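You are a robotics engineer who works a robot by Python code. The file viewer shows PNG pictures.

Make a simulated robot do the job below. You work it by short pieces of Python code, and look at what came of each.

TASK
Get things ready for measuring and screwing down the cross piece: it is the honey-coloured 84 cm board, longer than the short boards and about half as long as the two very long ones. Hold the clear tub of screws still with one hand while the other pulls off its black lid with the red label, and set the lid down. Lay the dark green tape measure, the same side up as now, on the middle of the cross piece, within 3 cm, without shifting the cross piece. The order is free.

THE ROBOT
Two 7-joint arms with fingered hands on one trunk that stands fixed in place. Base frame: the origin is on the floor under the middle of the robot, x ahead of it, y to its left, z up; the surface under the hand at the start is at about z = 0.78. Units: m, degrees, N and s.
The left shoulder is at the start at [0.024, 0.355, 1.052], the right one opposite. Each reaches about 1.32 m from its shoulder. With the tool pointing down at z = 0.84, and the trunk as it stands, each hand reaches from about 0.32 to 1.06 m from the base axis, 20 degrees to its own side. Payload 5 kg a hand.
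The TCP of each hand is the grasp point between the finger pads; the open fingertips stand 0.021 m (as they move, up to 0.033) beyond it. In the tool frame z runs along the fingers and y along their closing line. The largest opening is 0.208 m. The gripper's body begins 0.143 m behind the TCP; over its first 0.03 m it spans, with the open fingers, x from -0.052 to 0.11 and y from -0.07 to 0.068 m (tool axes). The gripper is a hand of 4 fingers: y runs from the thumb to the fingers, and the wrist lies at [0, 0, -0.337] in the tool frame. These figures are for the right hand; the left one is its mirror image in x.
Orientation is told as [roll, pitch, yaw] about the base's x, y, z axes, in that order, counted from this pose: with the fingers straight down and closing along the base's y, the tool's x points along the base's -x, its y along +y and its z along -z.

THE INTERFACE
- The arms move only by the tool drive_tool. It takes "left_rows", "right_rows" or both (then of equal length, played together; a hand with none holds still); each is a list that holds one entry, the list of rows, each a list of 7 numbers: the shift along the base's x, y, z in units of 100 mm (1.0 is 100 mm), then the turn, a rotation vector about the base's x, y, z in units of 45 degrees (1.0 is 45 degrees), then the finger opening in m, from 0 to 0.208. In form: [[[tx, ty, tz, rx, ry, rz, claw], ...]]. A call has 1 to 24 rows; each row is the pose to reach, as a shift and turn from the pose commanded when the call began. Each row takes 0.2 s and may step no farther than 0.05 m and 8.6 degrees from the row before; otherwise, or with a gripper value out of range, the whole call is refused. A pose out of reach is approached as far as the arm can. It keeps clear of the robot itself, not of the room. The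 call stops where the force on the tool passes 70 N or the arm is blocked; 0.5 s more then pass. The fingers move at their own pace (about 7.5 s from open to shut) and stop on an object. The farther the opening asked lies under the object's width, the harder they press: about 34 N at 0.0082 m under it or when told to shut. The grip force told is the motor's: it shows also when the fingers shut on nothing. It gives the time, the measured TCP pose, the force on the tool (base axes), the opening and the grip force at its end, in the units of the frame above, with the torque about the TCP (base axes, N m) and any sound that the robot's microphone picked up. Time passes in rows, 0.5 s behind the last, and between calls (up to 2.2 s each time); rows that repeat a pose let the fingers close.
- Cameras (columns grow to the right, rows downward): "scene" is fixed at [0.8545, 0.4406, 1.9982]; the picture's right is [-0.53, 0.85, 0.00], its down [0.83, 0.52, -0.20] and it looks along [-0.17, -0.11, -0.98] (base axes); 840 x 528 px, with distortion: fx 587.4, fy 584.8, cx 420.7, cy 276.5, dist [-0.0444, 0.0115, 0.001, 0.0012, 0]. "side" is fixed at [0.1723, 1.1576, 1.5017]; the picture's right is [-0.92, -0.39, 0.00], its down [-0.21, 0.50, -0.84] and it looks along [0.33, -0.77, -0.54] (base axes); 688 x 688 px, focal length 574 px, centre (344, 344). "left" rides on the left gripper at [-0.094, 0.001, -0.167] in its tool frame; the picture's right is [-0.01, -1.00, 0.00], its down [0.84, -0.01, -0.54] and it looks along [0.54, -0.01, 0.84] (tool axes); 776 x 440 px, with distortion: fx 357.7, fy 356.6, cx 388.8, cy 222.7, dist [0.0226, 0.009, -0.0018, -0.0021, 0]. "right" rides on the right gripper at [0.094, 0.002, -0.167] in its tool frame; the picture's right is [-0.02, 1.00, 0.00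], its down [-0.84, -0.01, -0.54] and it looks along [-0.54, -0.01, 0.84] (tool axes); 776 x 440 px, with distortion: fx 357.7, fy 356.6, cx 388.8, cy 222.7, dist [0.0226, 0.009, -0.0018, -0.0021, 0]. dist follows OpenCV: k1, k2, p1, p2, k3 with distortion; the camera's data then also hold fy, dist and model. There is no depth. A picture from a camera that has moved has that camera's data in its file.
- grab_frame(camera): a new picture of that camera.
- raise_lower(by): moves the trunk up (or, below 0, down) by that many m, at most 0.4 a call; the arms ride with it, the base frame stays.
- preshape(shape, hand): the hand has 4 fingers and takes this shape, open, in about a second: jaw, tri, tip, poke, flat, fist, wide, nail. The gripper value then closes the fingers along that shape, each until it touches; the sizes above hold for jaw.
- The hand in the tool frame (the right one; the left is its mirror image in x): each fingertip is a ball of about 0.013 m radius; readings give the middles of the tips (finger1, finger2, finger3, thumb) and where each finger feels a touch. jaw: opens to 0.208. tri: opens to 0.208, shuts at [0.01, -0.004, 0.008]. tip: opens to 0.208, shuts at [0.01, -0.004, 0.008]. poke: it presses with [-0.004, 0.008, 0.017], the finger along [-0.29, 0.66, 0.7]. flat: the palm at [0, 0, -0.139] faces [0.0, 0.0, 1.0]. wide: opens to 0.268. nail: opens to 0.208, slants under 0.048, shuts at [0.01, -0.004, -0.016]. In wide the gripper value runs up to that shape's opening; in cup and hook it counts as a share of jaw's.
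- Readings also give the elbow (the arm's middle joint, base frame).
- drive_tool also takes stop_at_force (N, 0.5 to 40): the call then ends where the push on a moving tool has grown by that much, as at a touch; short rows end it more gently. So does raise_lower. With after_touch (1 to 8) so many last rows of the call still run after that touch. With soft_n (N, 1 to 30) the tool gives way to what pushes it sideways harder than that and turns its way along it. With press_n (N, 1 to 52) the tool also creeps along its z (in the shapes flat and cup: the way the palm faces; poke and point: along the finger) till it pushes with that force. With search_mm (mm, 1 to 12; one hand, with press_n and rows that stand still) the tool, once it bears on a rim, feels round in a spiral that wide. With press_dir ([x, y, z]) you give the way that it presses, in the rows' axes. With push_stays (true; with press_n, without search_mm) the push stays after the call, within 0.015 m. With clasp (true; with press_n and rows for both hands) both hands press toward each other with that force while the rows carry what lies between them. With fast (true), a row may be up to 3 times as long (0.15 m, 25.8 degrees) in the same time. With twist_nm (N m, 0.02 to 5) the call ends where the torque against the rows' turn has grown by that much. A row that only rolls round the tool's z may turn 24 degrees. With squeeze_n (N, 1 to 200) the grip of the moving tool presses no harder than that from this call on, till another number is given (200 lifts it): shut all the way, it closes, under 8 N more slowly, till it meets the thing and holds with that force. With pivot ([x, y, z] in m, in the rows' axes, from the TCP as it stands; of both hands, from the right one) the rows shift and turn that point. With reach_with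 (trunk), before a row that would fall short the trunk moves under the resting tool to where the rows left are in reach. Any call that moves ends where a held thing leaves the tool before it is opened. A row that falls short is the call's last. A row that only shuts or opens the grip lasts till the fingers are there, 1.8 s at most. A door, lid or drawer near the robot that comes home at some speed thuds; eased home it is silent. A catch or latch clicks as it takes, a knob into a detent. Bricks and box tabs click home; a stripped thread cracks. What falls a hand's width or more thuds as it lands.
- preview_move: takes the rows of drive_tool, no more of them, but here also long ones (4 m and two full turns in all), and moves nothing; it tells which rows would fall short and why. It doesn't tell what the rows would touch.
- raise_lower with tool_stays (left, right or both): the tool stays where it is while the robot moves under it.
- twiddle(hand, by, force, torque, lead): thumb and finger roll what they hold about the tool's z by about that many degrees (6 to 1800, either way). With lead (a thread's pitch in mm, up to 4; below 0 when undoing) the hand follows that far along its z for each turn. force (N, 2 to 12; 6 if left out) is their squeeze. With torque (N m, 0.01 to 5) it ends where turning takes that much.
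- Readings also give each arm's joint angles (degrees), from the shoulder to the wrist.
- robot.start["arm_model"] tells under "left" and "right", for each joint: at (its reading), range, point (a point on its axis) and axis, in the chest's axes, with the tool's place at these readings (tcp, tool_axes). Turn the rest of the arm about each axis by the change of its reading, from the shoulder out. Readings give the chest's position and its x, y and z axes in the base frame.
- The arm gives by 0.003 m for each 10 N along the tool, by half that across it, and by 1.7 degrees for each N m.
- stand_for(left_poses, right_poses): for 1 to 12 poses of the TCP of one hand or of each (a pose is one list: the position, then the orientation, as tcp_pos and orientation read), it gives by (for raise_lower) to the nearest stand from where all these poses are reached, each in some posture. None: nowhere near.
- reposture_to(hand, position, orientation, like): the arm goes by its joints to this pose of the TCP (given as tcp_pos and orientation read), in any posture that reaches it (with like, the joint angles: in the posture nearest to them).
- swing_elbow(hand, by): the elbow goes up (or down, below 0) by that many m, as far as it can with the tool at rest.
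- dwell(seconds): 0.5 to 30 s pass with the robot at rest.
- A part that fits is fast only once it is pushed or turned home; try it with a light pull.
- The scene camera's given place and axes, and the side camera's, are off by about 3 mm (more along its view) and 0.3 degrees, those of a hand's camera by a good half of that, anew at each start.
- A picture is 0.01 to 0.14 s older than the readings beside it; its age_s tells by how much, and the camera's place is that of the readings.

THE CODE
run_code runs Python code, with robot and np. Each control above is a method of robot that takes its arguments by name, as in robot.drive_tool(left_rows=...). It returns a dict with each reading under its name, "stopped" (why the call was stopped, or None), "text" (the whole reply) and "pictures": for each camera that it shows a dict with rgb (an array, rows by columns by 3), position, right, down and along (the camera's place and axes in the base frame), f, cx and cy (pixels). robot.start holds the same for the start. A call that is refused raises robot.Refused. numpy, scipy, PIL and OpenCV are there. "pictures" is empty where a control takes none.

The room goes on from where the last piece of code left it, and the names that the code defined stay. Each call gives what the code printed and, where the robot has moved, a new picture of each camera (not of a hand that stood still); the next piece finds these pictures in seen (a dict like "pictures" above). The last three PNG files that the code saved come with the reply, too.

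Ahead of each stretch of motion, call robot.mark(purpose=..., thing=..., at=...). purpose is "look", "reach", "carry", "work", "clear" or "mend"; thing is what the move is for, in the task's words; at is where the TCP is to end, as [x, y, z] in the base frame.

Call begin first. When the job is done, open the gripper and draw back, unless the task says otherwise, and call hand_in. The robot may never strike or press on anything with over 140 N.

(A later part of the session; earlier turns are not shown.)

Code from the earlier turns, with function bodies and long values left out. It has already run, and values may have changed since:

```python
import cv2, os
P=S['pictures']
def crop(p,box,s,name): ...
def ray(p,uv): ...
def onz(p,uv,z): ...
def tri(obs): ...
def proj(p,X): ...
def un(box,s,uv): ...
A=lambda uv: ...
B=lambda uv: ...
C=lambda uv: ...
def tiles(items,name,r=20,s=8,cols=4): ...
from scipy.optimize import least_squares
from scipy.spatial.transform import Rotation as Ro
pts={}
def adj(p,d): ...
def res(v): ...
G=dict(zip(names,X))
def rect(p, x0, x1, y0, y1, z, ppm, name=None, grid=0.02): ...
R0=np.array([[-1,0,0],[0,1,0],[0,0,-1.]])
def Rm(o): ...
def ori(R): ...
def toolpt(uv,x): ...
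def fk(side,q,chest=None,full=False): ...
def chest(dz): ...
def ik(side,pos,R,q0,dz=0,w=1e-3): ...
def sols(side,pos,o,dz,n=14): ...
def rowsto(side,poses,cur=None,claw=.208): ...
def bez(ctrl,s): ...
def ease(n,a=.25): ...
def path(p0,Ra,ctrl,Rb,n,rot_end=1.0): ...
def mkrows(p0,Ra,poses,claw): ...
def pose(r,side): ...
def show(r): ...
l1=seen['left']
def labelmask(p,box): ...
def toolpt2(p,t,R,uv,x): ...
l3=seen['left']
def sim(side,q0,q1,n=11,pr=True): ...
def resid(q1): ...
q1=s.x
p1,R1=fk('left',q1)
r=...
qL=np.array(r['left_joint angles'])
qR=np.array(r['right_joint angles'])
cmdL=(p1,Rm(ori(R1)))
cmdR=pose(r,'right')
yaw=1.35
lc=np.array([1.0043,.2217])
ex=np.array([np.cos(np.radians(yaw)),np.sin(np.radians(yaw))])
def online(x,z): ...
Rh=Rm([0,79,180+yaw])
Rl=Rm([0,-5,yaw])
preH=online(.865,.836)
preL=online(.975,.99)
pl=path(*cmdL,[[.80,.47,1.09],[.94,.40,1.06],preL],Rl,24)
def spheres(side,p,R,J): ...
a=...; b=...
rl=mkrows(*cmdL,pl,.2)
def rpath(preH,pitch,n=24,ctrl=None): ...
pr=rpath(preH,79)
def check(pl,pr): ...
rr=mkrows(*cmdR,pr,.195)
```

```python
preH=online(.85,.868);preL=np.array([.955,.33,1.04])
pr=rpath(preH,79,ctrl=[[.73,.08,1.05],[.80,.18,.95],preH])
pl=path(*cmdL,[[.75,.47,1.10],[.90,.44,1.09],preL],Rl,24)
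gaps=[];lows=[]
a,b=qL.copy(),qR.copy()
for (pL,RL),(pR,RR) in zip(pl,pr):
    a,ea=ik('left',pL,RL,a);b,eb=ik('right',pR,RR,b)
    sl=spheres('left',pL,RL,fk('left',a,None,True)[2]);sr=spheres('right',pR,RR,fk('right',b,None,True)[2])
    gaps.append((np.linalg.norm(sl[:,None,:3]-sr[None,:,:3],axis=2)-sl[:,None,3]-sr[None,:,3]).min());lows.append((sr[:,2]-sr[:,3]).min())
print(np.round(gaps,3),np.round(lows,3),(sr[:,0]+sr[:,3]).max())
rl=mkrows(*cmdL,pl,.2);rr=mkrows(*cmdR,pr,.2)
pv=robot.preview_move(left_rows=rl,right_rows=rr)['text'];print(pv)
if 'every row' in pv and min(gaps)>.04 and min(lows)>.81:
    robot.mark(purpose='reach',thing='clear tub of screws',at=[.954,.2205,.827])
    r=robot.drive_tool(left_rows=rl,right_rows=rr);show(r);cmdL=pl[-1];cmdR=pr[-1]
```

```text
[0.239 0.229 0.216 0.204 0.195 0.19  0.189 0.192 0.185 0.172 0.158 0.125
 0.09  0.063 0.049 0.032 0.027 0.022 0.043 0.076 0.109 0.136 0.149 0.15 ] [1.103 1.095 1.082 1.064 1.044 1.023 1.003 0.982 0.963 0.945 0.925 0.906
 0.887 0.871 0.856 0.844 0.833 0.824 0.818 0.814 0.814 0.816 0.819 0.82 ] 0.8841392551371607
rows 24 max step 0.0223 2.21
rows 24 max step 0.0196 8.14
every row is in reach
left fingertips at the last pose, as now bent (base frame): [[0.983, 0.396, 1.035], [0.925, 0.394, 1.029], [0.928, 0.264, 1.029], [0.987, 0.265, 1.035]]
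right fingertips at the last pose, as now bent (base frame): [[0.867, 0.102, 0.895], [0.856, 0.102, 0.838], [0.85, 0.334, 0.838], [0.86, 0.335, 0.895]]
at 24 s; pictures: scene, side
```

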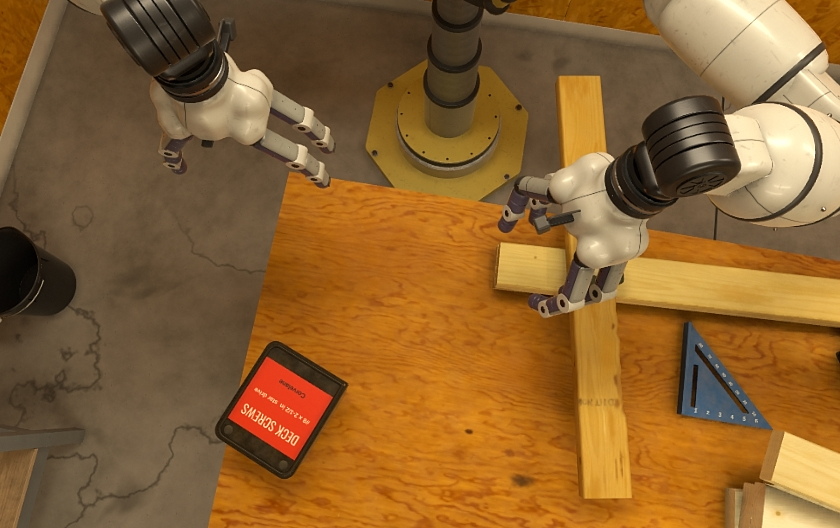

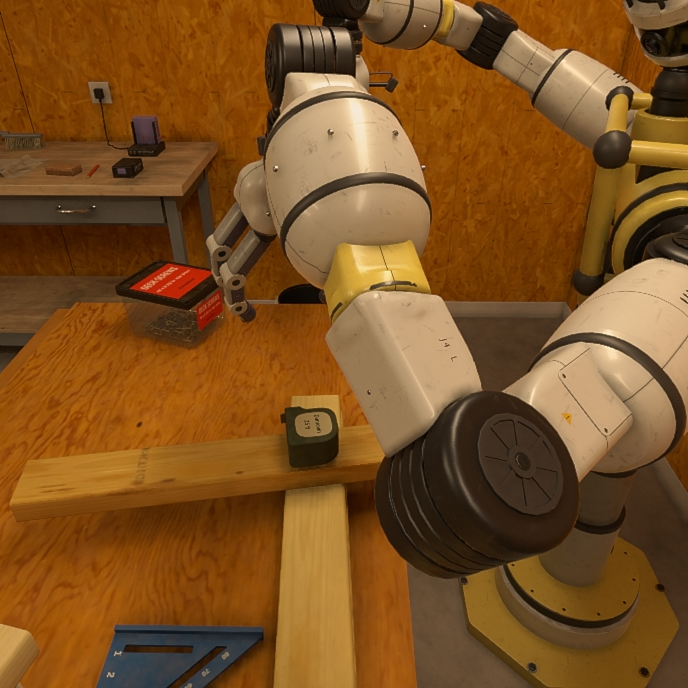

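```python
preL=np.array([.945,.375,1.06])
pl=path(*cmdL,[[.75,.48,1.11],[.90,.48,1.12],preL],Rl,24)
gaps=[]
a,b=qL.copy(),qR.copy()
for (pL,RL),(pR,RR) in zip(pl,pr):
    a,ea=ik('left',pL,RL,a);b,eb=ik('right',pR,RR,b)
    sl=spheres('left',pL,RL,fk('left',a,None,True)[2]);sr=spheres('right',pR,RR,fk('right',b,None,True)[2])
    gaps.append((np.linalg.norm(sl[:,None,:3]-sr[None,:,:3],axis=2)-sl[:,None,3]-sr[None,:,3]).min())
print(np.round(gaps,3))
rl=mkrows(*cmdL,pl,.2);rr=mkrows(*cmdR,pr,.2)
pv=robot.preview_move(left_rows=rl,right_rows=rr)['text'];print(pv)
if 'every row' in pv and min(gaps)>.05:
    robot.mark(purpose='reach',thing='clear tub of screws',at=[.954,.2205,.827])
    r=robot.drive_tool(left_rows=rl,right_rows=rr);show(r);cmdL=pl[-1];cmdR=pr[-1]
```

```text
[0.239 0.23  0.218 0.207 0.2   0.196 0.198 0.202 0.195 0.182 0.173 0.145
 0.119 0.096 0.083 0.073 0.07  0.057 0.063 0.08  0.104 0.126 0.142 0.147]
rows 24 max step 0.0213 2.21
rows 24 max step 0.0196 8.14
every row is in reach
left fingertips at the last pose, as now bent (base frame): [[0.973, 0.441, 1.055], [0.915, 0.439, 1.049], [0.918, 0.309, 1.049], [0.977, 0.31, 1.055]]
right fingertips at the last pose, as now bent (base frame): [[0.867, 0.102, 0.895], [0.856, 0.102, 0.838], [0.85, 0.334, 0.838], [0.86, 0.335, 0.895]]
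time: 31.1
left_tcp_pos: [0.9447, 0.3747, 1.0595]
left_orientation: [0.1, -5.0, 1.1]
left_ft_force: [0.0, -0.9, 1.1]
left_moment: [-0.01, 0.02, 0.0]
left_gripper_width: 0.1995
left_finger_force: 0.1
left_shape: jaw
left_fingertips: [[-0.029, 0.1133, 0.0079], [0.0291, 0.1126, 0.0082], [0.029, -0.1128, 0.0076], [-0.03, -0.1131, 0.008]]
left_joint angles: [100.6, 23.2, -77.4, 47.0, -96.6, 104.3, -65.4]
left_elbow: [0.4933, 0.5209, 1.2459]
right_tcp_pos: [0.8496, 0.2153, 0.8659]
right_orientation: [0.6, 78.9, -178.4]
right_ft_force: [-0.1, 0.6, 0.0]
right_moment: [-0.02, -0.01, 0.01]
right_gripper_width: 0.1978
right_finger_force: 0.0
right_shape: jaw
right_fingertips: [[0.0282, 0.1126, 0.0077], [-0.0285, 0.1124, 0.0082], [-0.0296, -0.1123, 0.0083], [0.0283, -0.1137, 0.008]]
right_joint angles: [96.5, -15.6, -123.3, 82.9, -157.7, 85.4, 33.3]
right_elbow: [0.5008, -0.1881, 1.1842]
left joints allow a turn about the tool's z of: [100.0, -240.0]
right joints allow a turn about the tool's z of: [140.0, 0.0]
trunk travel left (down, up): [-0.53, 0.091]
chest position: [0.0001, 0.0001, 1.1511]
chest axes: [[1.0, 0.0, -0.0026], [0.0, 1.0, 0.0], [0.0026, 0.0, 1.0]]
at 31 s; pictures: scene, right, left, side
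```

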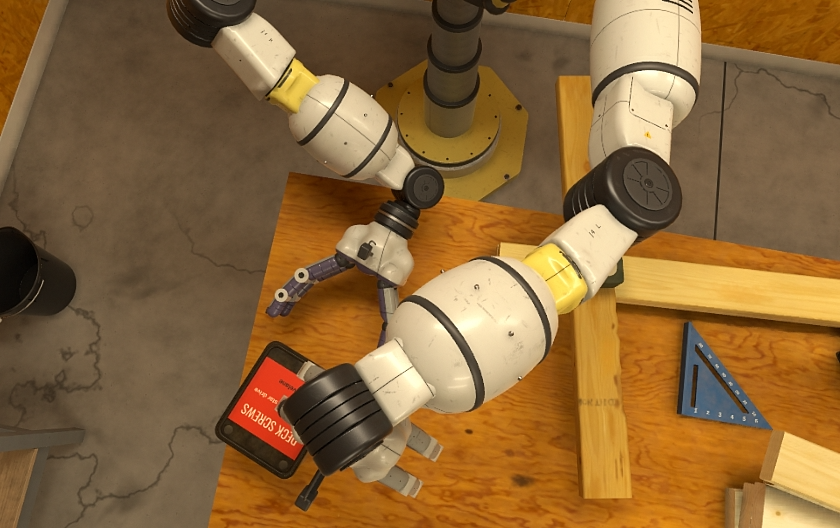

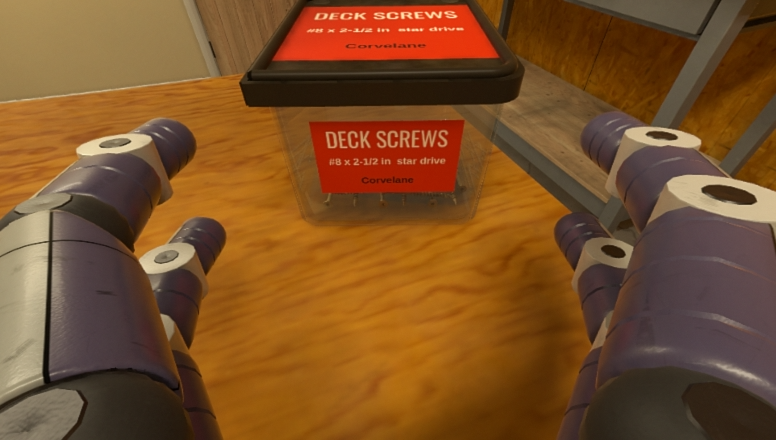

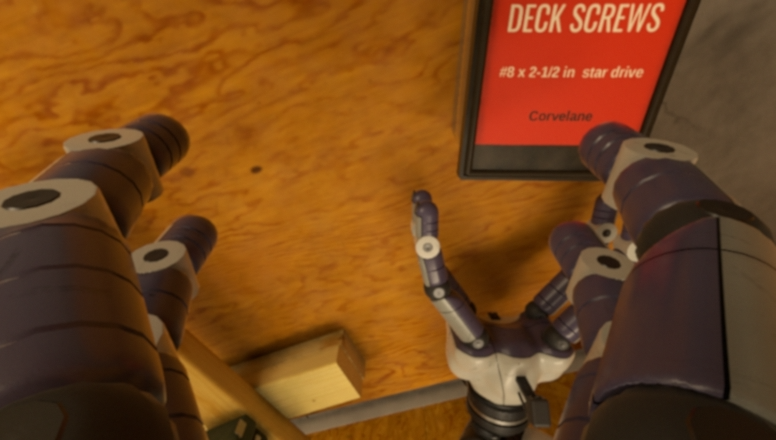

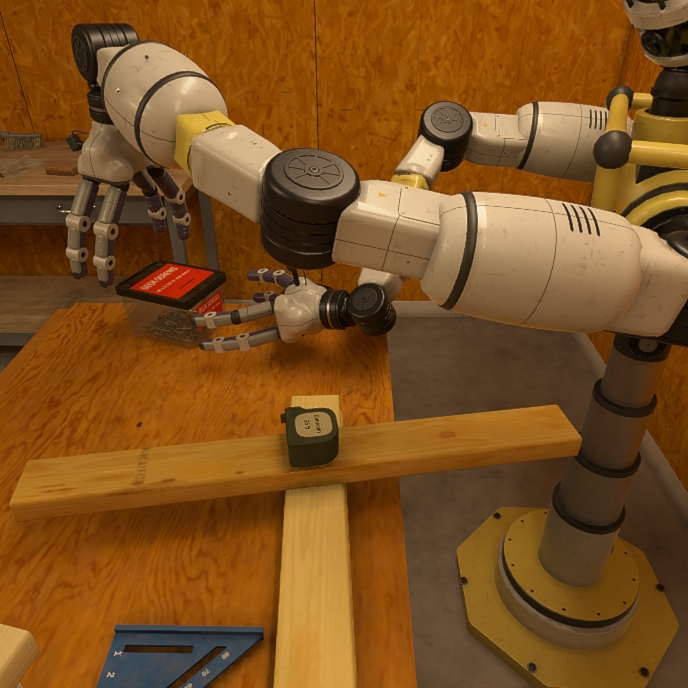

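```python
r4,l4=seen['right'],seen['left']
crop(r4,(225,0,540,240),4,'a.png');crop(l4,(440,80,600,200),6,'b.png')
print(proj(r4,[G[k] for k in('L0','L1','L2','L3','SL0','SL1')]),proj(l4,G['L1']))
print(tri([(r4,(272,61)),(l4,(475.5,144))]))
def onx(p,uv,x):
    o,v=ray(p,uv); return o+v*(x-o[0])/v[0]
for uv,x in [((240,81),.902),((246,107),.902),((380,79),.903),((380,105),.903),((524,68),.925),((270,110),.92),((503,108),.92),((302,215),.925),((477,212),.925)]:print(uv,onx(r4,uv,x))
print(onz(r4,(390,225),.779))
```

```text
[[498.2283  66.429 ]
 [269.5501  67.9953]
 [303.172   12.1659]
 [465.0691  10.6787]
 [452.3111 199.926 ]
 [319.9597 201.4188]] [[478.3439 144.9105]]
(array([0.9395, 0.293 , 0.9071]), [0.0026, 0.0026])
(240, 81) [0.902  0.2979 0.9103]
(246, 107) [0.902  0.2991 0.8952]
(380, 79) [0.903  0.2205 0.9111]
(380, 105) [0.903  0.221  0.8961]
(524, 68) [0.925  0.1355 0.9082]
(270, 110) [0.92   0.2924 0.8846]
(503, 108) [0.92   0.1441 0.8857]
(302, 215) [0.925  0.2903 0.7888]
(477, 212) [0.925  0.1449 0.7929]
[0.9236 0.2167 0.779 ]
at 31 s; pictures: a.png, b.png
```

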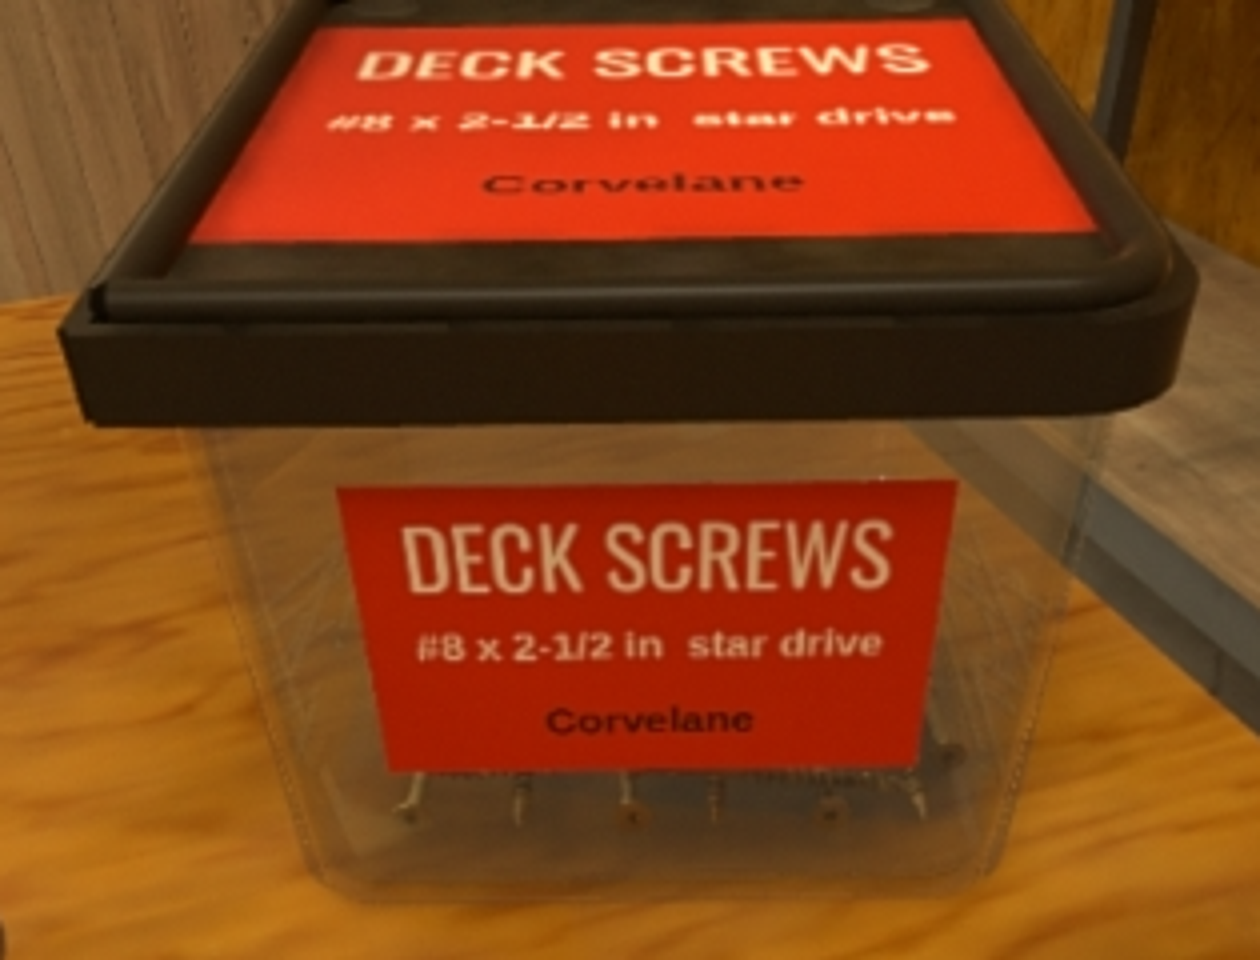

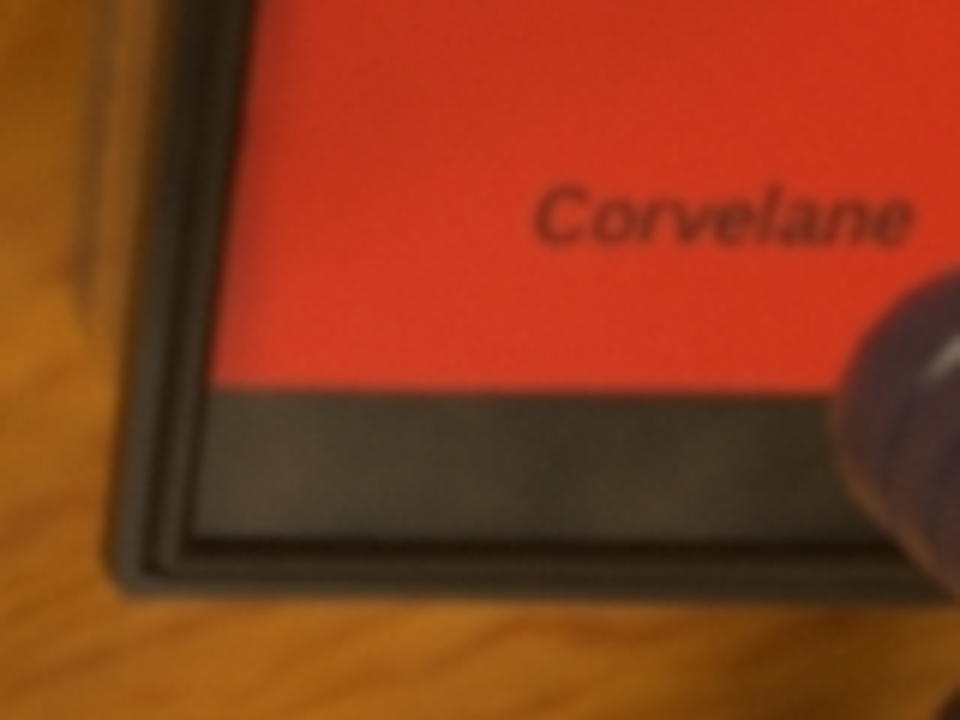

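```python
g1=robot.grab_frame(camera='right');g2=robot.grab_frame(camera='left')
r5=g1['pictures']['right'];l5=g2['pictures']['left']
print(g1['text']);print(r4['position'],r5['position'],r4['along'],r5['along'],l4['position'],l5['position'])
def redquads(p):
    im=p['rgb'].astype(float)
    big=cv2.resize(im,None,fx=4,fy=4,interpolation=cv2.INTER_CUBIC)
    m=((big[...,0]-2.2*big[...,1])>20).astype(np.uint8)
    out=[]
    for c in cv2.findContours(m,cv2.RETR_EXTERNAL,cv2.CHAIN_APPROX_NONE)[0]:
        if cv2.contourArea(c)>16*3000:
            h=cv2.convexHull(c);a=cv2.approxPolyDP(h,20,True)[:,0];out.append((a+.5)/4-.5)
    return out
for p in(r4,r5,l4,l5):print([q.tolist() for q in redquads(p)])
crop(r5,(225,0,540,240),4,'a.png')
```

```text
taken
[0.7044 0.2111 0.9904] [0.7044 0.2111 0.9904] [ 0.724   0.0217 -0.6894] [ 0.724   0.0217 -0.6894] [1.0244 0.3781 1.2336] [1.0244 0.3781 1.2336]
[[[463.625, 120.125], [452.875, 190.625], [321.875, 191.875], [309.125, 121.625]], [[499.125, 54.875], [270.625, 59.125], [306.375, 6.125], [465.375, 4.125]]]
[[[463.625, 120.375], [452.625, 190.625], [321.875, 191.875], [309.125, 121.625]], [[499.125, 54.625], [270.625, 58.875], [307.375, 6.125], [464.625, 3.875]]]
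[[[687.125, -0.375], [639.875, 130.625], [578.125, 144.875], [475.125, 141.625], [492.875, -0.375]]]
[[[687.375, -0.375], [639.625, 130.625], [577.125, 145.125], [475.125, 141.625], [492.875, -0.375]]]
at 31 s; pictures: a.png
```

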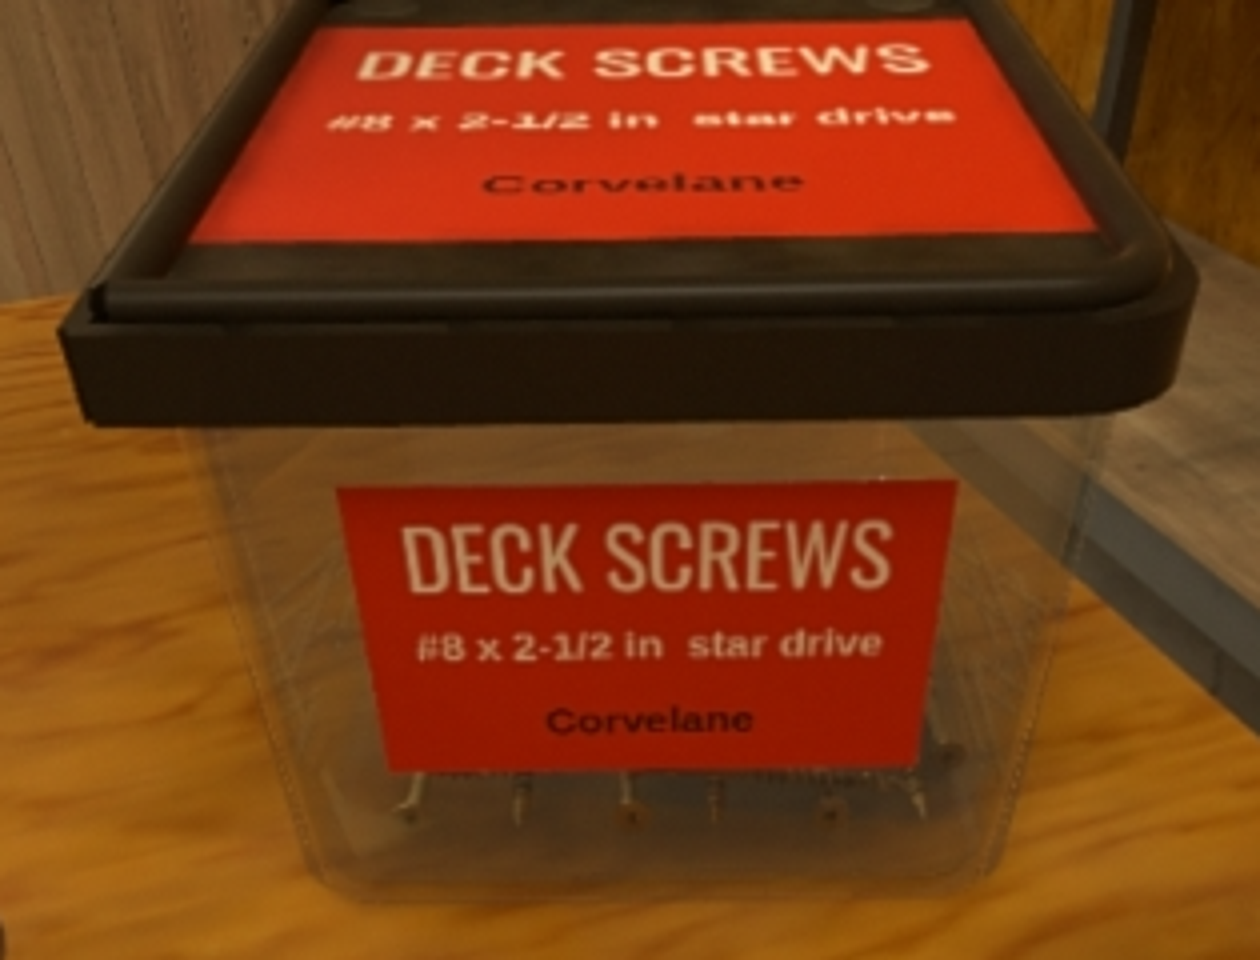

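```python
F=dict(P);F.update(r5=r5,l5=l5,l1=l1,l3=l3)
mount={'scene':0,'side':1,'left':2,'right':3,'r5':3,'l5':2,'l1':2,'l3':2}
E=lambda uv:un((225,0),4,uv);H=lambda uv:un((440,80),6,uv)
p2={k:list(v) for k,v in pts.items()}
p2['L0'].append(('r5',E((1100,231))));p2['L1']+= [('r5',E((187,244))),('l5',H((212,386)))]
p2['L2'].append(('r5',E((320,27))));p2['L3'].append(('r5',E((968,18))))
p2['SL0'].append(('r5',E((918,767))));p2['SL1'].append(('r5',E((388,771))))
p2['ct']=[('scene',A((888,385))[1]),('side',B((622,410))[1]),('right',C((936,492))[1]),('r5',E((60,334))),('l5',H((114,594)))]
p2['cb']=[('side',B((622,455))[1]),('right',C((921,447))[1]),('r5',E((87,425)))]
p2['tape'].append(('l1',tuple(proj(l1,[.8478,.5985,.827])[0])))
p2['tk']=[('l1',un((300,50),5,(664,150))),('scene',un((455,405),10,(138,263))),('l5',(255.7,169.5))]
def adjc(p,d):
    Rc=np.array([p['right'],p['down'],p['along']]).T
    return adj(p,np.r_[Rc@d[:3],Rc@d[3:]])
names2=list(p2);fr=list(F)
X0=np.array([tri([(F[c],uv) for c,uv in p2[n]])[0] for n in names2])
nf=len(fr)
def cams2(v):
    D=v[:24].reshape(4,6);N=v[24:24+6*nf].reshape(nf,6)
    return {c:adjc(F[c],D[mount[c]]+N[i]) for i,c in enumerate(fr)},D,N
def res2(v):
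    Qq,D,N=cams2(v);X=v[24+6*nf:].reshape(-1,3);r=[]
    for i in range(4):
        k=1 if i<2 else .55
        r+=list(D[i,:3]/(np.array([.003,.003,.005])*k))+list(D[i,3:]/np.radians(.3*k))
    r+=list((N[:,:3]/.0004).ravel())+list((N[:,3:]/np.radians(.05)).ravel())
    for n,x in zip(names2,X):
        for c,uv in p2[n]: r+=list((proj(Qq[c],x)[0]-uv)/(1.2 if n in('ct','cb') else .5))
    g=dict(zip(names2,X))
    zs=np.array([g[k][2] for k in('c0','c1','c2','c3','knot')]);r+=list((zs-zs.mean())/.002)
    zl=np.array([g['L%d'%k][2] for k in range(4)]);r+=list((zl-zl.mean())/.0005)
    r.append((zs.mean()-g['tk'][2]-.1135)/.001)
    return np.array(r)
so=least_squares(res2,np.r_[np.zeros(24+6*nf),X0.ravel()])
Q2,D,N=cams2(so.x);G2=dict(zip(names2,so.x[24+6*nf:].reshape(-1,3)))
print(so.cost,D[:,:3],np.degrees(D[:,3:]))
for k,v in G2.items():print(k,v)
print(np.mean([G2['L%d'%k] for k in range(4)],0))
for uv,x in [((380,79),G2['ct'][0]+.001),((380,105),G2['ct'][0]+.001),((524,68),.925),((270,110),.925),((503,108),.925),((302,215),.93),((477,212),.93)]:print(uv,onx(Q2['r5'],uv,x))
```

```text
18.28939159268699 [[-0.0022 -0.0019 -0.0013]
 [ 0.0019  0.0003 -0.0015]
 [ 0.0016 -0.0005 -0.0009]
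 [-0.0005  0.0021 -0.0017]] [[ 0.147  -0.3761 -0.0312]
 [-0.0921 -0.0846 -0.1961]
 [ 0.0052  0.2073 -0.1377]
 [-0.1615 -0.0126 -0.0688]]
L0 [0.943  0.1463 0.9061]
L1 [0.9391 0.2923 0.906 ]
L2 [1.0698 0.2952 0.9062]
L3 [1.074  0.1499 0.9062]
SL0 [0.9157 0.1682 0.8183]
SL1 [0.9126 0.2687 0.8192]
dot0 [1.0903 0.1626 0.9043]
dot1 [1.0864 0.2835 0.9065]
c0 [0.1406 0.3211 0.8929]
c1 [0.095  0.3941 0.8932]
c2 [0.8034 0.8449 0.8916]
c3 [0.8514 0.772  0.8914]
knot [0.2897 0.4692 0.8937]
k2 [0.4978 0.4755 0.8559]
lb0 [0.507  0.4    0.8561]
tape [0.8476 0.596  0.8283]
ct [0.9046 0.302  0.9056]
cb [0.9042 0.3017 0.8921]
tk [0.8596 0.545  0.7792]
[1.0065 0.2209 0.9061]
(380, 79) [0.9056 0.2216 0.9079]
(380, 105) [0.9056 0.222  0.8924]
(524, 68) [0.925  0.1353 0.9061]
(270, 110) [0.925  0.2962 0.8794]
(503, 108) [0.925  0.1425 0.8807]
(302, 215) [0.93   0.2941 0.78  ]
(477, 212) [0.93   0.1432 0.7844]
at 31 s; pictures: none, as the robot has not moved
```

```python
lc=np.array([1.0065,.2209])
hold=online(.957,.829);overL=online(.995,.945)
pr=path(*cmdR,[online(.865,.835),online(.90,.831),hold],Rh,15)
pl=path(*cmdL,[[.975,.27,1.04],online(.995,1.0),overL],Rl,15)
rl=mkrows(*cmdL,pl,.195);rr=mkrows(*cmdR,pr,np.r_[[.2]*8,np.linspace(.196,.176,7)])
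pv=robot.preview_move(left_rows=rl,right_rows=rr)['text'];print(pv)
if 'every row' in pv:
    robot.mark(purpose='reach',thing='clear tub of screws',at=[float(v) for v in hold])
    r=robot.drive_tool(left_rows=rl,right_rows=rr);show(r);cmdL=pl[-1];cmdR=pr[-1]
```

```text
rows 15 max step 0.0175 0.0
rows 15 max step 0.0098 0.0
every row is in reach
left fingertips at the last pose, as now bent (base frame): [[1.022, 0.334, 0.94], [0.964, 0.333, 0.934], [0.969, 0.107, 0.934], [1.028, 0.108, 0.94]]
right fingertips at the last pose, as now bent (base frame): [[0.973, 0.108, 0.856], [0.962, 0.107, 0.799], [0.956, 0.331, 0.799], [0.967, 0.333, 0.856]]
time: 34.6
left_tcp_pos: [0.9955, 0.2213, 0.9454]
left_orientation: [0.1, -5.1, 1.1]
left_ft_force: [0.4, -0.3, 0.1]
left_moment: [0.0, 0.02, -0.03]
left_gripper_width: 0.1938
left_finger_force: 0.0
left_shape: jaw
left_fingertips: [[-0.0289, 0.1101, 0.0087], [0.0289, 0.1098, 0.0091], [0.0286, -0.1101, 0.0085], [-0.0293, -0.1106, 0.0087]]
left_joint angles: [95.3, 6.7, -79.9, 31.2, -98.7, 95.4, -64.7]
left_elbow: [0.5293, 0.3765, 1.204]
right_tcp_pos: [0.9567, 0.2184, 0.8278]
right_orientation: [-0.2, 79.1, -179.0]
right_ft_force: [-0.1, -1.0, -0.2]
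right_moment: [0.01, 0.02, 0.0]
right_gripper_width: 0.1757
right_finger_force: 0.1
right_shape: jaw
right_fingertips: [[0.0289, 0.1021, 0.0085], [-0.029, 0.1001, 0.0087], [-0.0284, -0.0999, 0.0085], [0.0287, -0.1008, 0.0089]]
right_joint angles: [88.2, -15.9, -122.5, 64.6, -163.9, 72.8, 27.7]
right_elbow: [0.5007, -0.1835, 1.118]
left joints allow a turn about the tool's z of: [100.0, -230.0]
right joints allow a turn about the tool's z of: [140.0, 0.0]
trunk travel left (down, up): [-0.53, 0.091]
chest position: [-0.0, -0.0, 1.1514]
chest axes: [[1.0, 0.0001, -0.0025], [-0.0001, 1.0, 0.0001], [0.0025, -0.0001, 1.0]]
at 35 s; pictures: scene, right, left, side
```

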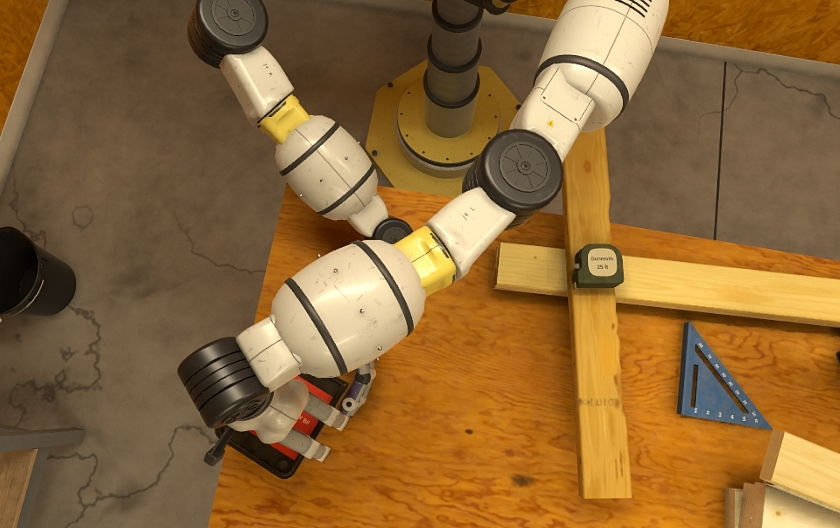

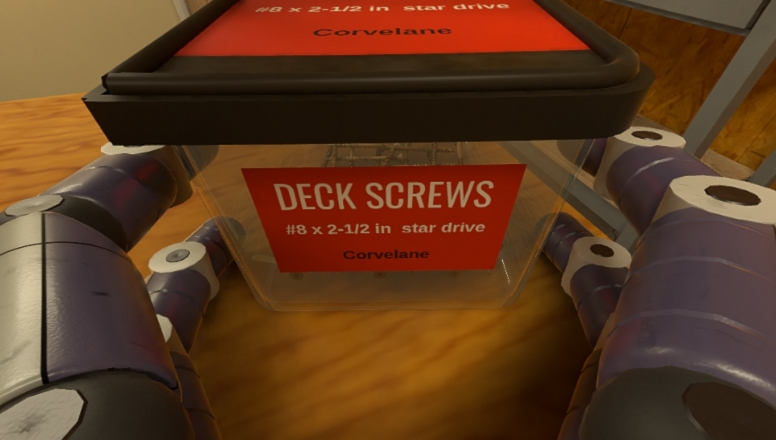

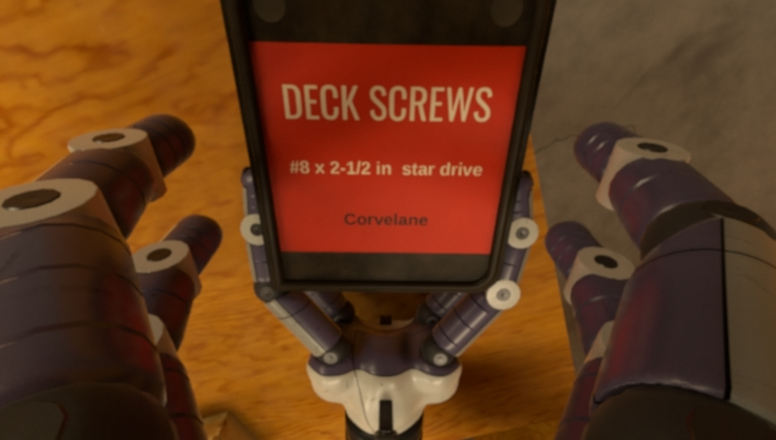

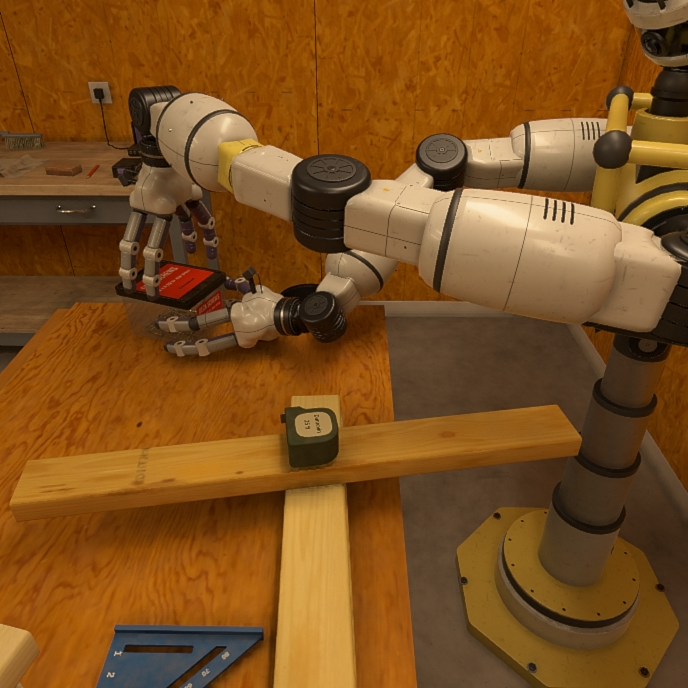

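```python
r6,l6=seen['right'],seen['left']
r6c,l6c=adjc(r6,D[3]),adjc(l6,D[2])
print(proj(l6c,[G2['L%d'%k] for k in range(4)]),redquads(l6))
print(proj(r6c,[G2[k] for k in('ct','cb','L0','L1','SL0','SL1')]),redquads(r6))
print(tri([(r6c,(83,99)),(l6c,(275.5,290))]),tri([(r6c,(110,143)),(Q2['r5'],E((87,425)))]))
crop(l6,(220,20,560,320),3.5,'a.png')
```

```text
[[488.0147 253.1629]
 [281.1896 250.8953]
 [249.9192  41.9074]
 [523.3499  45.9098]] [array([[249.875,  41.125],
       [525.625,  46.375],
       [490.125, 251.875],
       [279.875, 249.625]])]
[[ 88.7861 105.257 ]
 [116.1906 147.8522]
 [592.355   53.4823]
 [177.6381  60.4753]
 [495.9387 270.677 ]
 [282.4737 273.3894]] [array([[525.375, 164.375],
       [494.125, 266.625],
       [280.125, 271.375],
       [241.125, 169.375]]), array([[590.875,  47.375],
       [171.875,  54.625],
       [236.375,  -0.375],
       [534.375,  -0.375]])]
(array([0.9041, 0.3006, 0.9071]), [0.0013, 0.0013]) (array([0.9025, 0.3012, 0.8939]), [0.0008, 0.0008])
at 35 s; pictures: a.png
```

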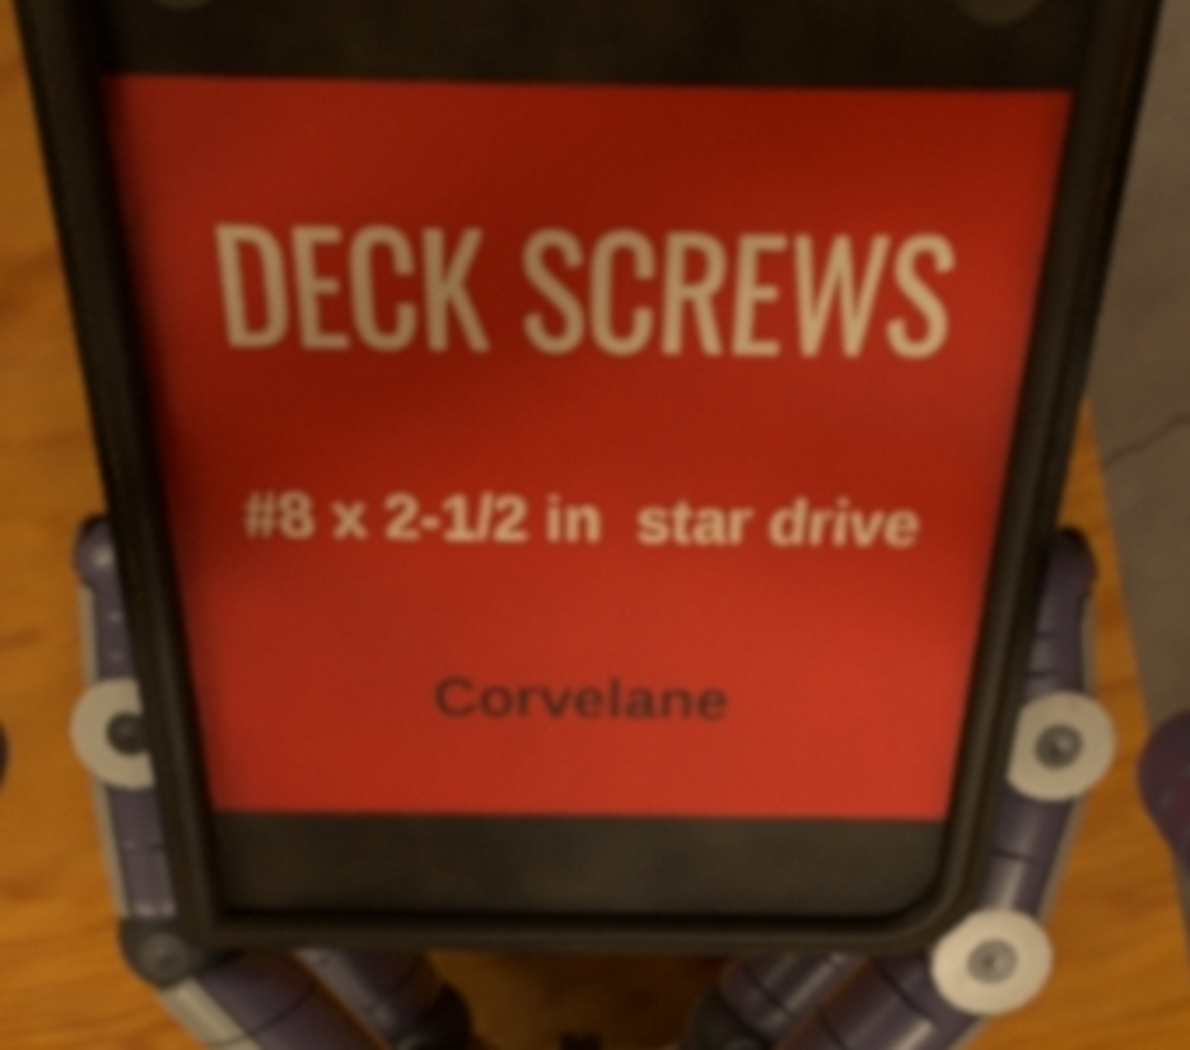

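```python
gl=online(.995,.9058)+[0,-.0005,0]
pl=path(*cmdL,[gl],Rl,7)
robot.mark(purpose='reach',thing='clear tub of screws and its black lid',at=[float(v) for v in gl])
r=robot.drive_tool(left_rows=mkrows(*cmdL,pl,np.linspace(.194,.18,7)),right_rows=[[[0,0,0,0,0,0,.125]]*7],squeeze_n=200);show(r);cmdL=pl[-1]
if r['stopped'] is None and r['right_finger_force']>20 and not r.get('left_touch'):
    r=robot.drive_tool(left_rows=[[[0,0,0,0,0,0,.145]]]);show(r)
```

```text
rows 7 max step 0.0067 0.0
time: 36.4
left_tcp_pos: [0.9945, 0.2198, 0.9053]
left_orientation: [0.1, -5.1, 1.1]
left_ft_force: [-0.7, 1.1, -0.6]
left_moment: [-0.04, 0.02, -0.01]
left_gripper_width: 0.1811
left_finger_force: 0.1
left_shape: jaw
left_fingertips: [[-0.0286, 0.1028, 0.0092], [0.0286, 0.1022, 0.0082], [0.029, -0.1027, 0.0089], [-0.0296, -0.1033, 0.0083]]
left_joint angles: [92.9, 7.9, -80.4, 33.9, -99.1, 93.4, -63.4]
left_elbow: [0.5312, 0.3905, 1.184]
right_tcp_pos: [0.9567, 0.2184, 0.8276]
right_orientation: [-0.5, 79.1, -179.1]
right_ft_force: [-0.7, 0.1, 0.0]
right_moment: [0.06, -0.01, -0.04]
right_gripper_width: 0.145
right_finger_force: 34.2
right_shape: jaw
right_fingertips: [[0.0292, 0.0847, 0.0091], [-0.0287, 0.0817, 0.0093], [-0.0287, -0.0876, 0.008], [0.0288, -0.0893, 0.0093]]
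right_touch: [[0.0305, 0.0734, 0.009], [-0.029, 0.073, 0.008], [-0.0296, -0.0777, 0.0077], [0.0295, -0.0789, 0.0083]]
right_joint angles: [88.2, -15.9, -122.5, 64.6, -163.9, 72.8, 27.8]
right_elbow: [0.5021, -0.1848, 1.119]
left joints allow a turn about the tool's z of: [110.0, -230.0]
right joints allow a turn about the tool's z of: [140.0, 0.0]
trunk travel left (down, up): [-0.53, 0.091]
chest position: [0.0001, 0.0002, 1.1514]
chest axes: [[1.0, 0.0, -0.0026], [0.0, 1.0, 0.0], [0.0026, 0.0, 1.0]]
time: 37.5
left_tcp_pos: [0.9947, 0.2203, 0.9053]
left_orientation: [0.1, -5.0, 1.2]
left_ft_force: [-0.1, 2.6, 0.7]
left_mean force: [-0.01, 1.4, 0.27]
left_moment: [-0.03, -0.12, -0.03]
left_gripper_width: 0.1618
left_finger_force: 34.1
left_shape: jaw
left_fingertips: [[-0.0292, 0.0926, 0.0088], [0.0297, 0.0931, 0.0091], [0.0292, -0.0936, 0.0088], [-0.0294, -0.0933, 0.0089]]
left_touch: [[-0.0293, 0.0845, 0.0098], [0.0284, 0.0847, 0.0096], [0.0303, -0.0838, 0.0088], [-0.0298, -0.0841, 0.0073]]
left_joint angles: [92.8, 8.1, -80.4, 34.2, -99.1, 93.3, -63.2]
left_elbow: [0.5266, 0.3906, 1.1802]
right_tcp_pos: [0.9565, 0.2178, 0.828]
right_orientation: [-1.3, 79.1, 179.8]
right_ft_force: [-0.2, -1.8, 0.9]
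right_mean force: [-0.1, -1.29, 0.0]
right_moment: [0.12, 0.05, -0.05]
right_gripper_width: 0.145
right_finger_force: 34.1
right_shape: jaw
right_fingertips: [[0.0292, 0.0847, 0.0091], [-0.0287, 0.0817, 0.0093], [-0.0287, -0.0876, 0.008], [0.0288, -0.0893, 0.0093]]
right_touch: [[0.0306, 0.0747, 0.009], [-0.0292, 0.0727, 0.0077], [-0.0295, -0.078, 0.0077], [0.0308, -0.0783, 0.008]]
right_joint angles: [88.2, -15.9, -122.4, 64.6, -163.9, 72.9, 27.9]
right_elbow: [0.5021, -0.1848, 1.119]
left joints allow a turn about the tool's z of: [110.0, -230.0]
trunk travel left (down, up): [-0.53, 0.091]
chest position: [0.0001, 0.0001, 1.1514]
chest axes: [[1.0, 0.0, -0.0026], [0.0, 1.0, 0.0], [0.0026, 0.0, 1.0]]
at 38 s; pictures: scene, right, left, side
```

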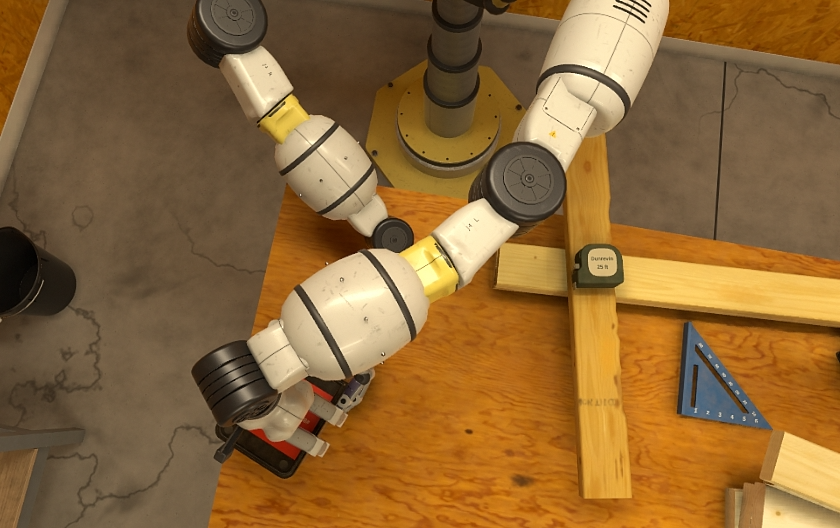

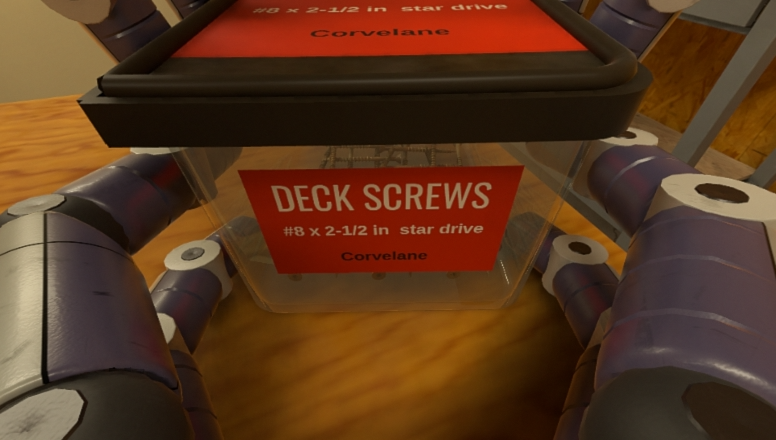

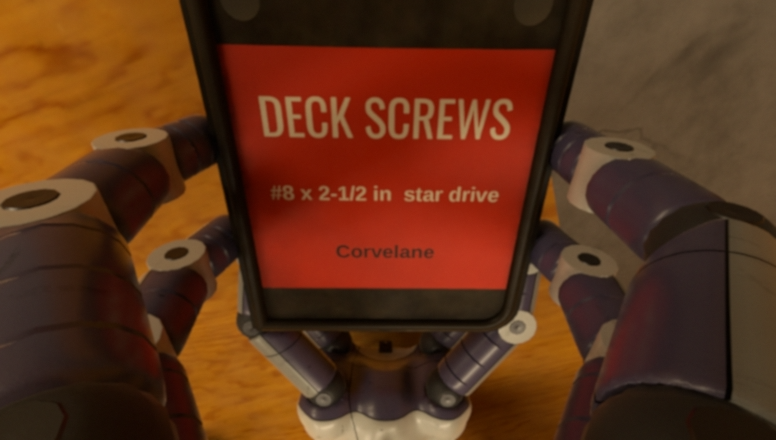

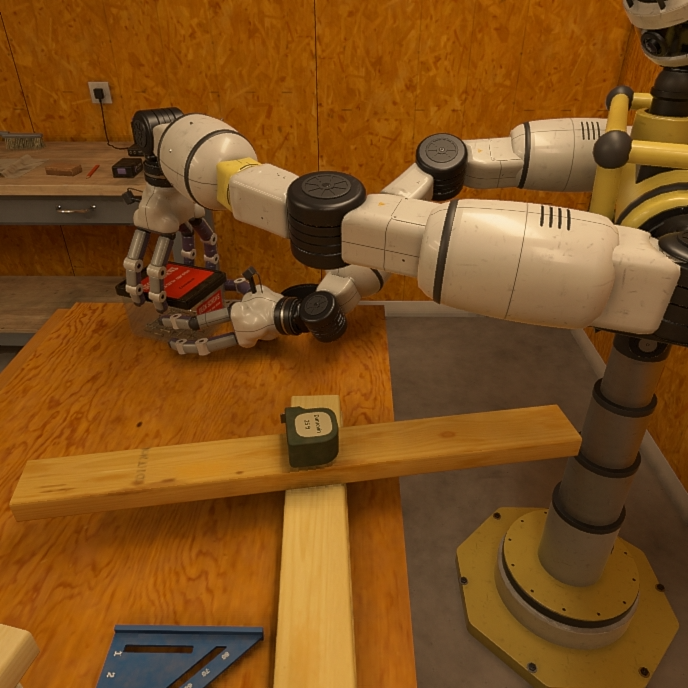

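```python
robot.mark(purpose='work',thing='black lid with the red label',at=[float(gl[0]),float(gl[1]),float(gl[2]+.02)])
dzs=[.001,.003,.005,.007,.009,.011,.013,.015,.0175,.02]
r=robot.drive_tool(left_rows=[[[0,0,d*10,0,0,0,.145] for d in dzs]],right_rows=[[[0,0,-min(.02,.007*(i+1)),0,0,0,.125] for i in range(len(dzs))]]);show(r)
cmdL=(cmdL[0]+[0,0,.02],cmdL[1]);cmdR=(cmdR[0]+[0,0,-.002],cmdR[1])
```

```text
time: 39.9
left_tcp_pos: [0.9954, 0.2192, 0.9257]
left_orientation: [0.0, -4.9, 1.0]
left_ft_force: [-0.3, -0.4, -0.2]
left_moment: [0.04, 0.02, -0.04]
left_gripper_width: 0.1617
left_finger_force: 34.0
left_shape: jaw
left_fingertips: [[-0.0292, 0.0926, 0.0088], [0.0297, 0.0931, 0.0091], [0.0292, -0.0936, 0.0088], [-0.0294, -0.0933, 0.0089]]
left_touch: [[-0.03, 0.0838, 0.0085], [0.029, 0.084, 0.0079], [0.0299, -0.0842, 0.0093], [-0.0295, -0.0834, 0.0084]]
left_joint angles: [94.1, 7.1, -80.3, 32.3, -98.7, 94.3, -64.2]
left_elbow: [0.5276, 0.3825, 1.1958]
right_tcp_pos: [0.9564, 0.2183, 0.8278]
right_orientation: [-0.4, 79.0, -179.2]
right_ft_force: [-0.4, 0.0, -0.4]
right_moment: [0.04, 0.06, 0.06]
right_gripper_width: 0.1449
right_finger_force: 33.9
right_shape: jaw
right_fingertips: [[0.0292, 0.0847, 0.0091], [-0.0287, 0.0817, 0.0093], [-0.0287, -0.0876, 0.008], [0.0288, -0.0893, 0.0093]]
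right_touch: [[0.0301, 0.0741, 0.0083], [-0.0288, 0.0727, 0.0079], [-0.0287, -0.0783, 0.0084], [0.0306, -0.0786, 0.0082]]
right_joint angles: [88.2, -15.9, -122.5, 64.6, -163.9, 72.8, 27.8]
right_elbow: [0.5021, -0.1848, 1.119]
left joints allow a turn about the tool's z of: [100.0, -230.0]
right joints allow a turn about the tool's z of: [140.0, 0.0]
trunk travel left (down, up): [-0.53, 0.091]
chest position: [0.0001, -0.0, 1.1514]
chest axes: [[1.0, 0.0, -0.0026], [0.0, 1.0, 0.0001], [0.0026, -0.0001, 1.0]]
heard: pop
at 40 s; pictures: scene, left, side
```

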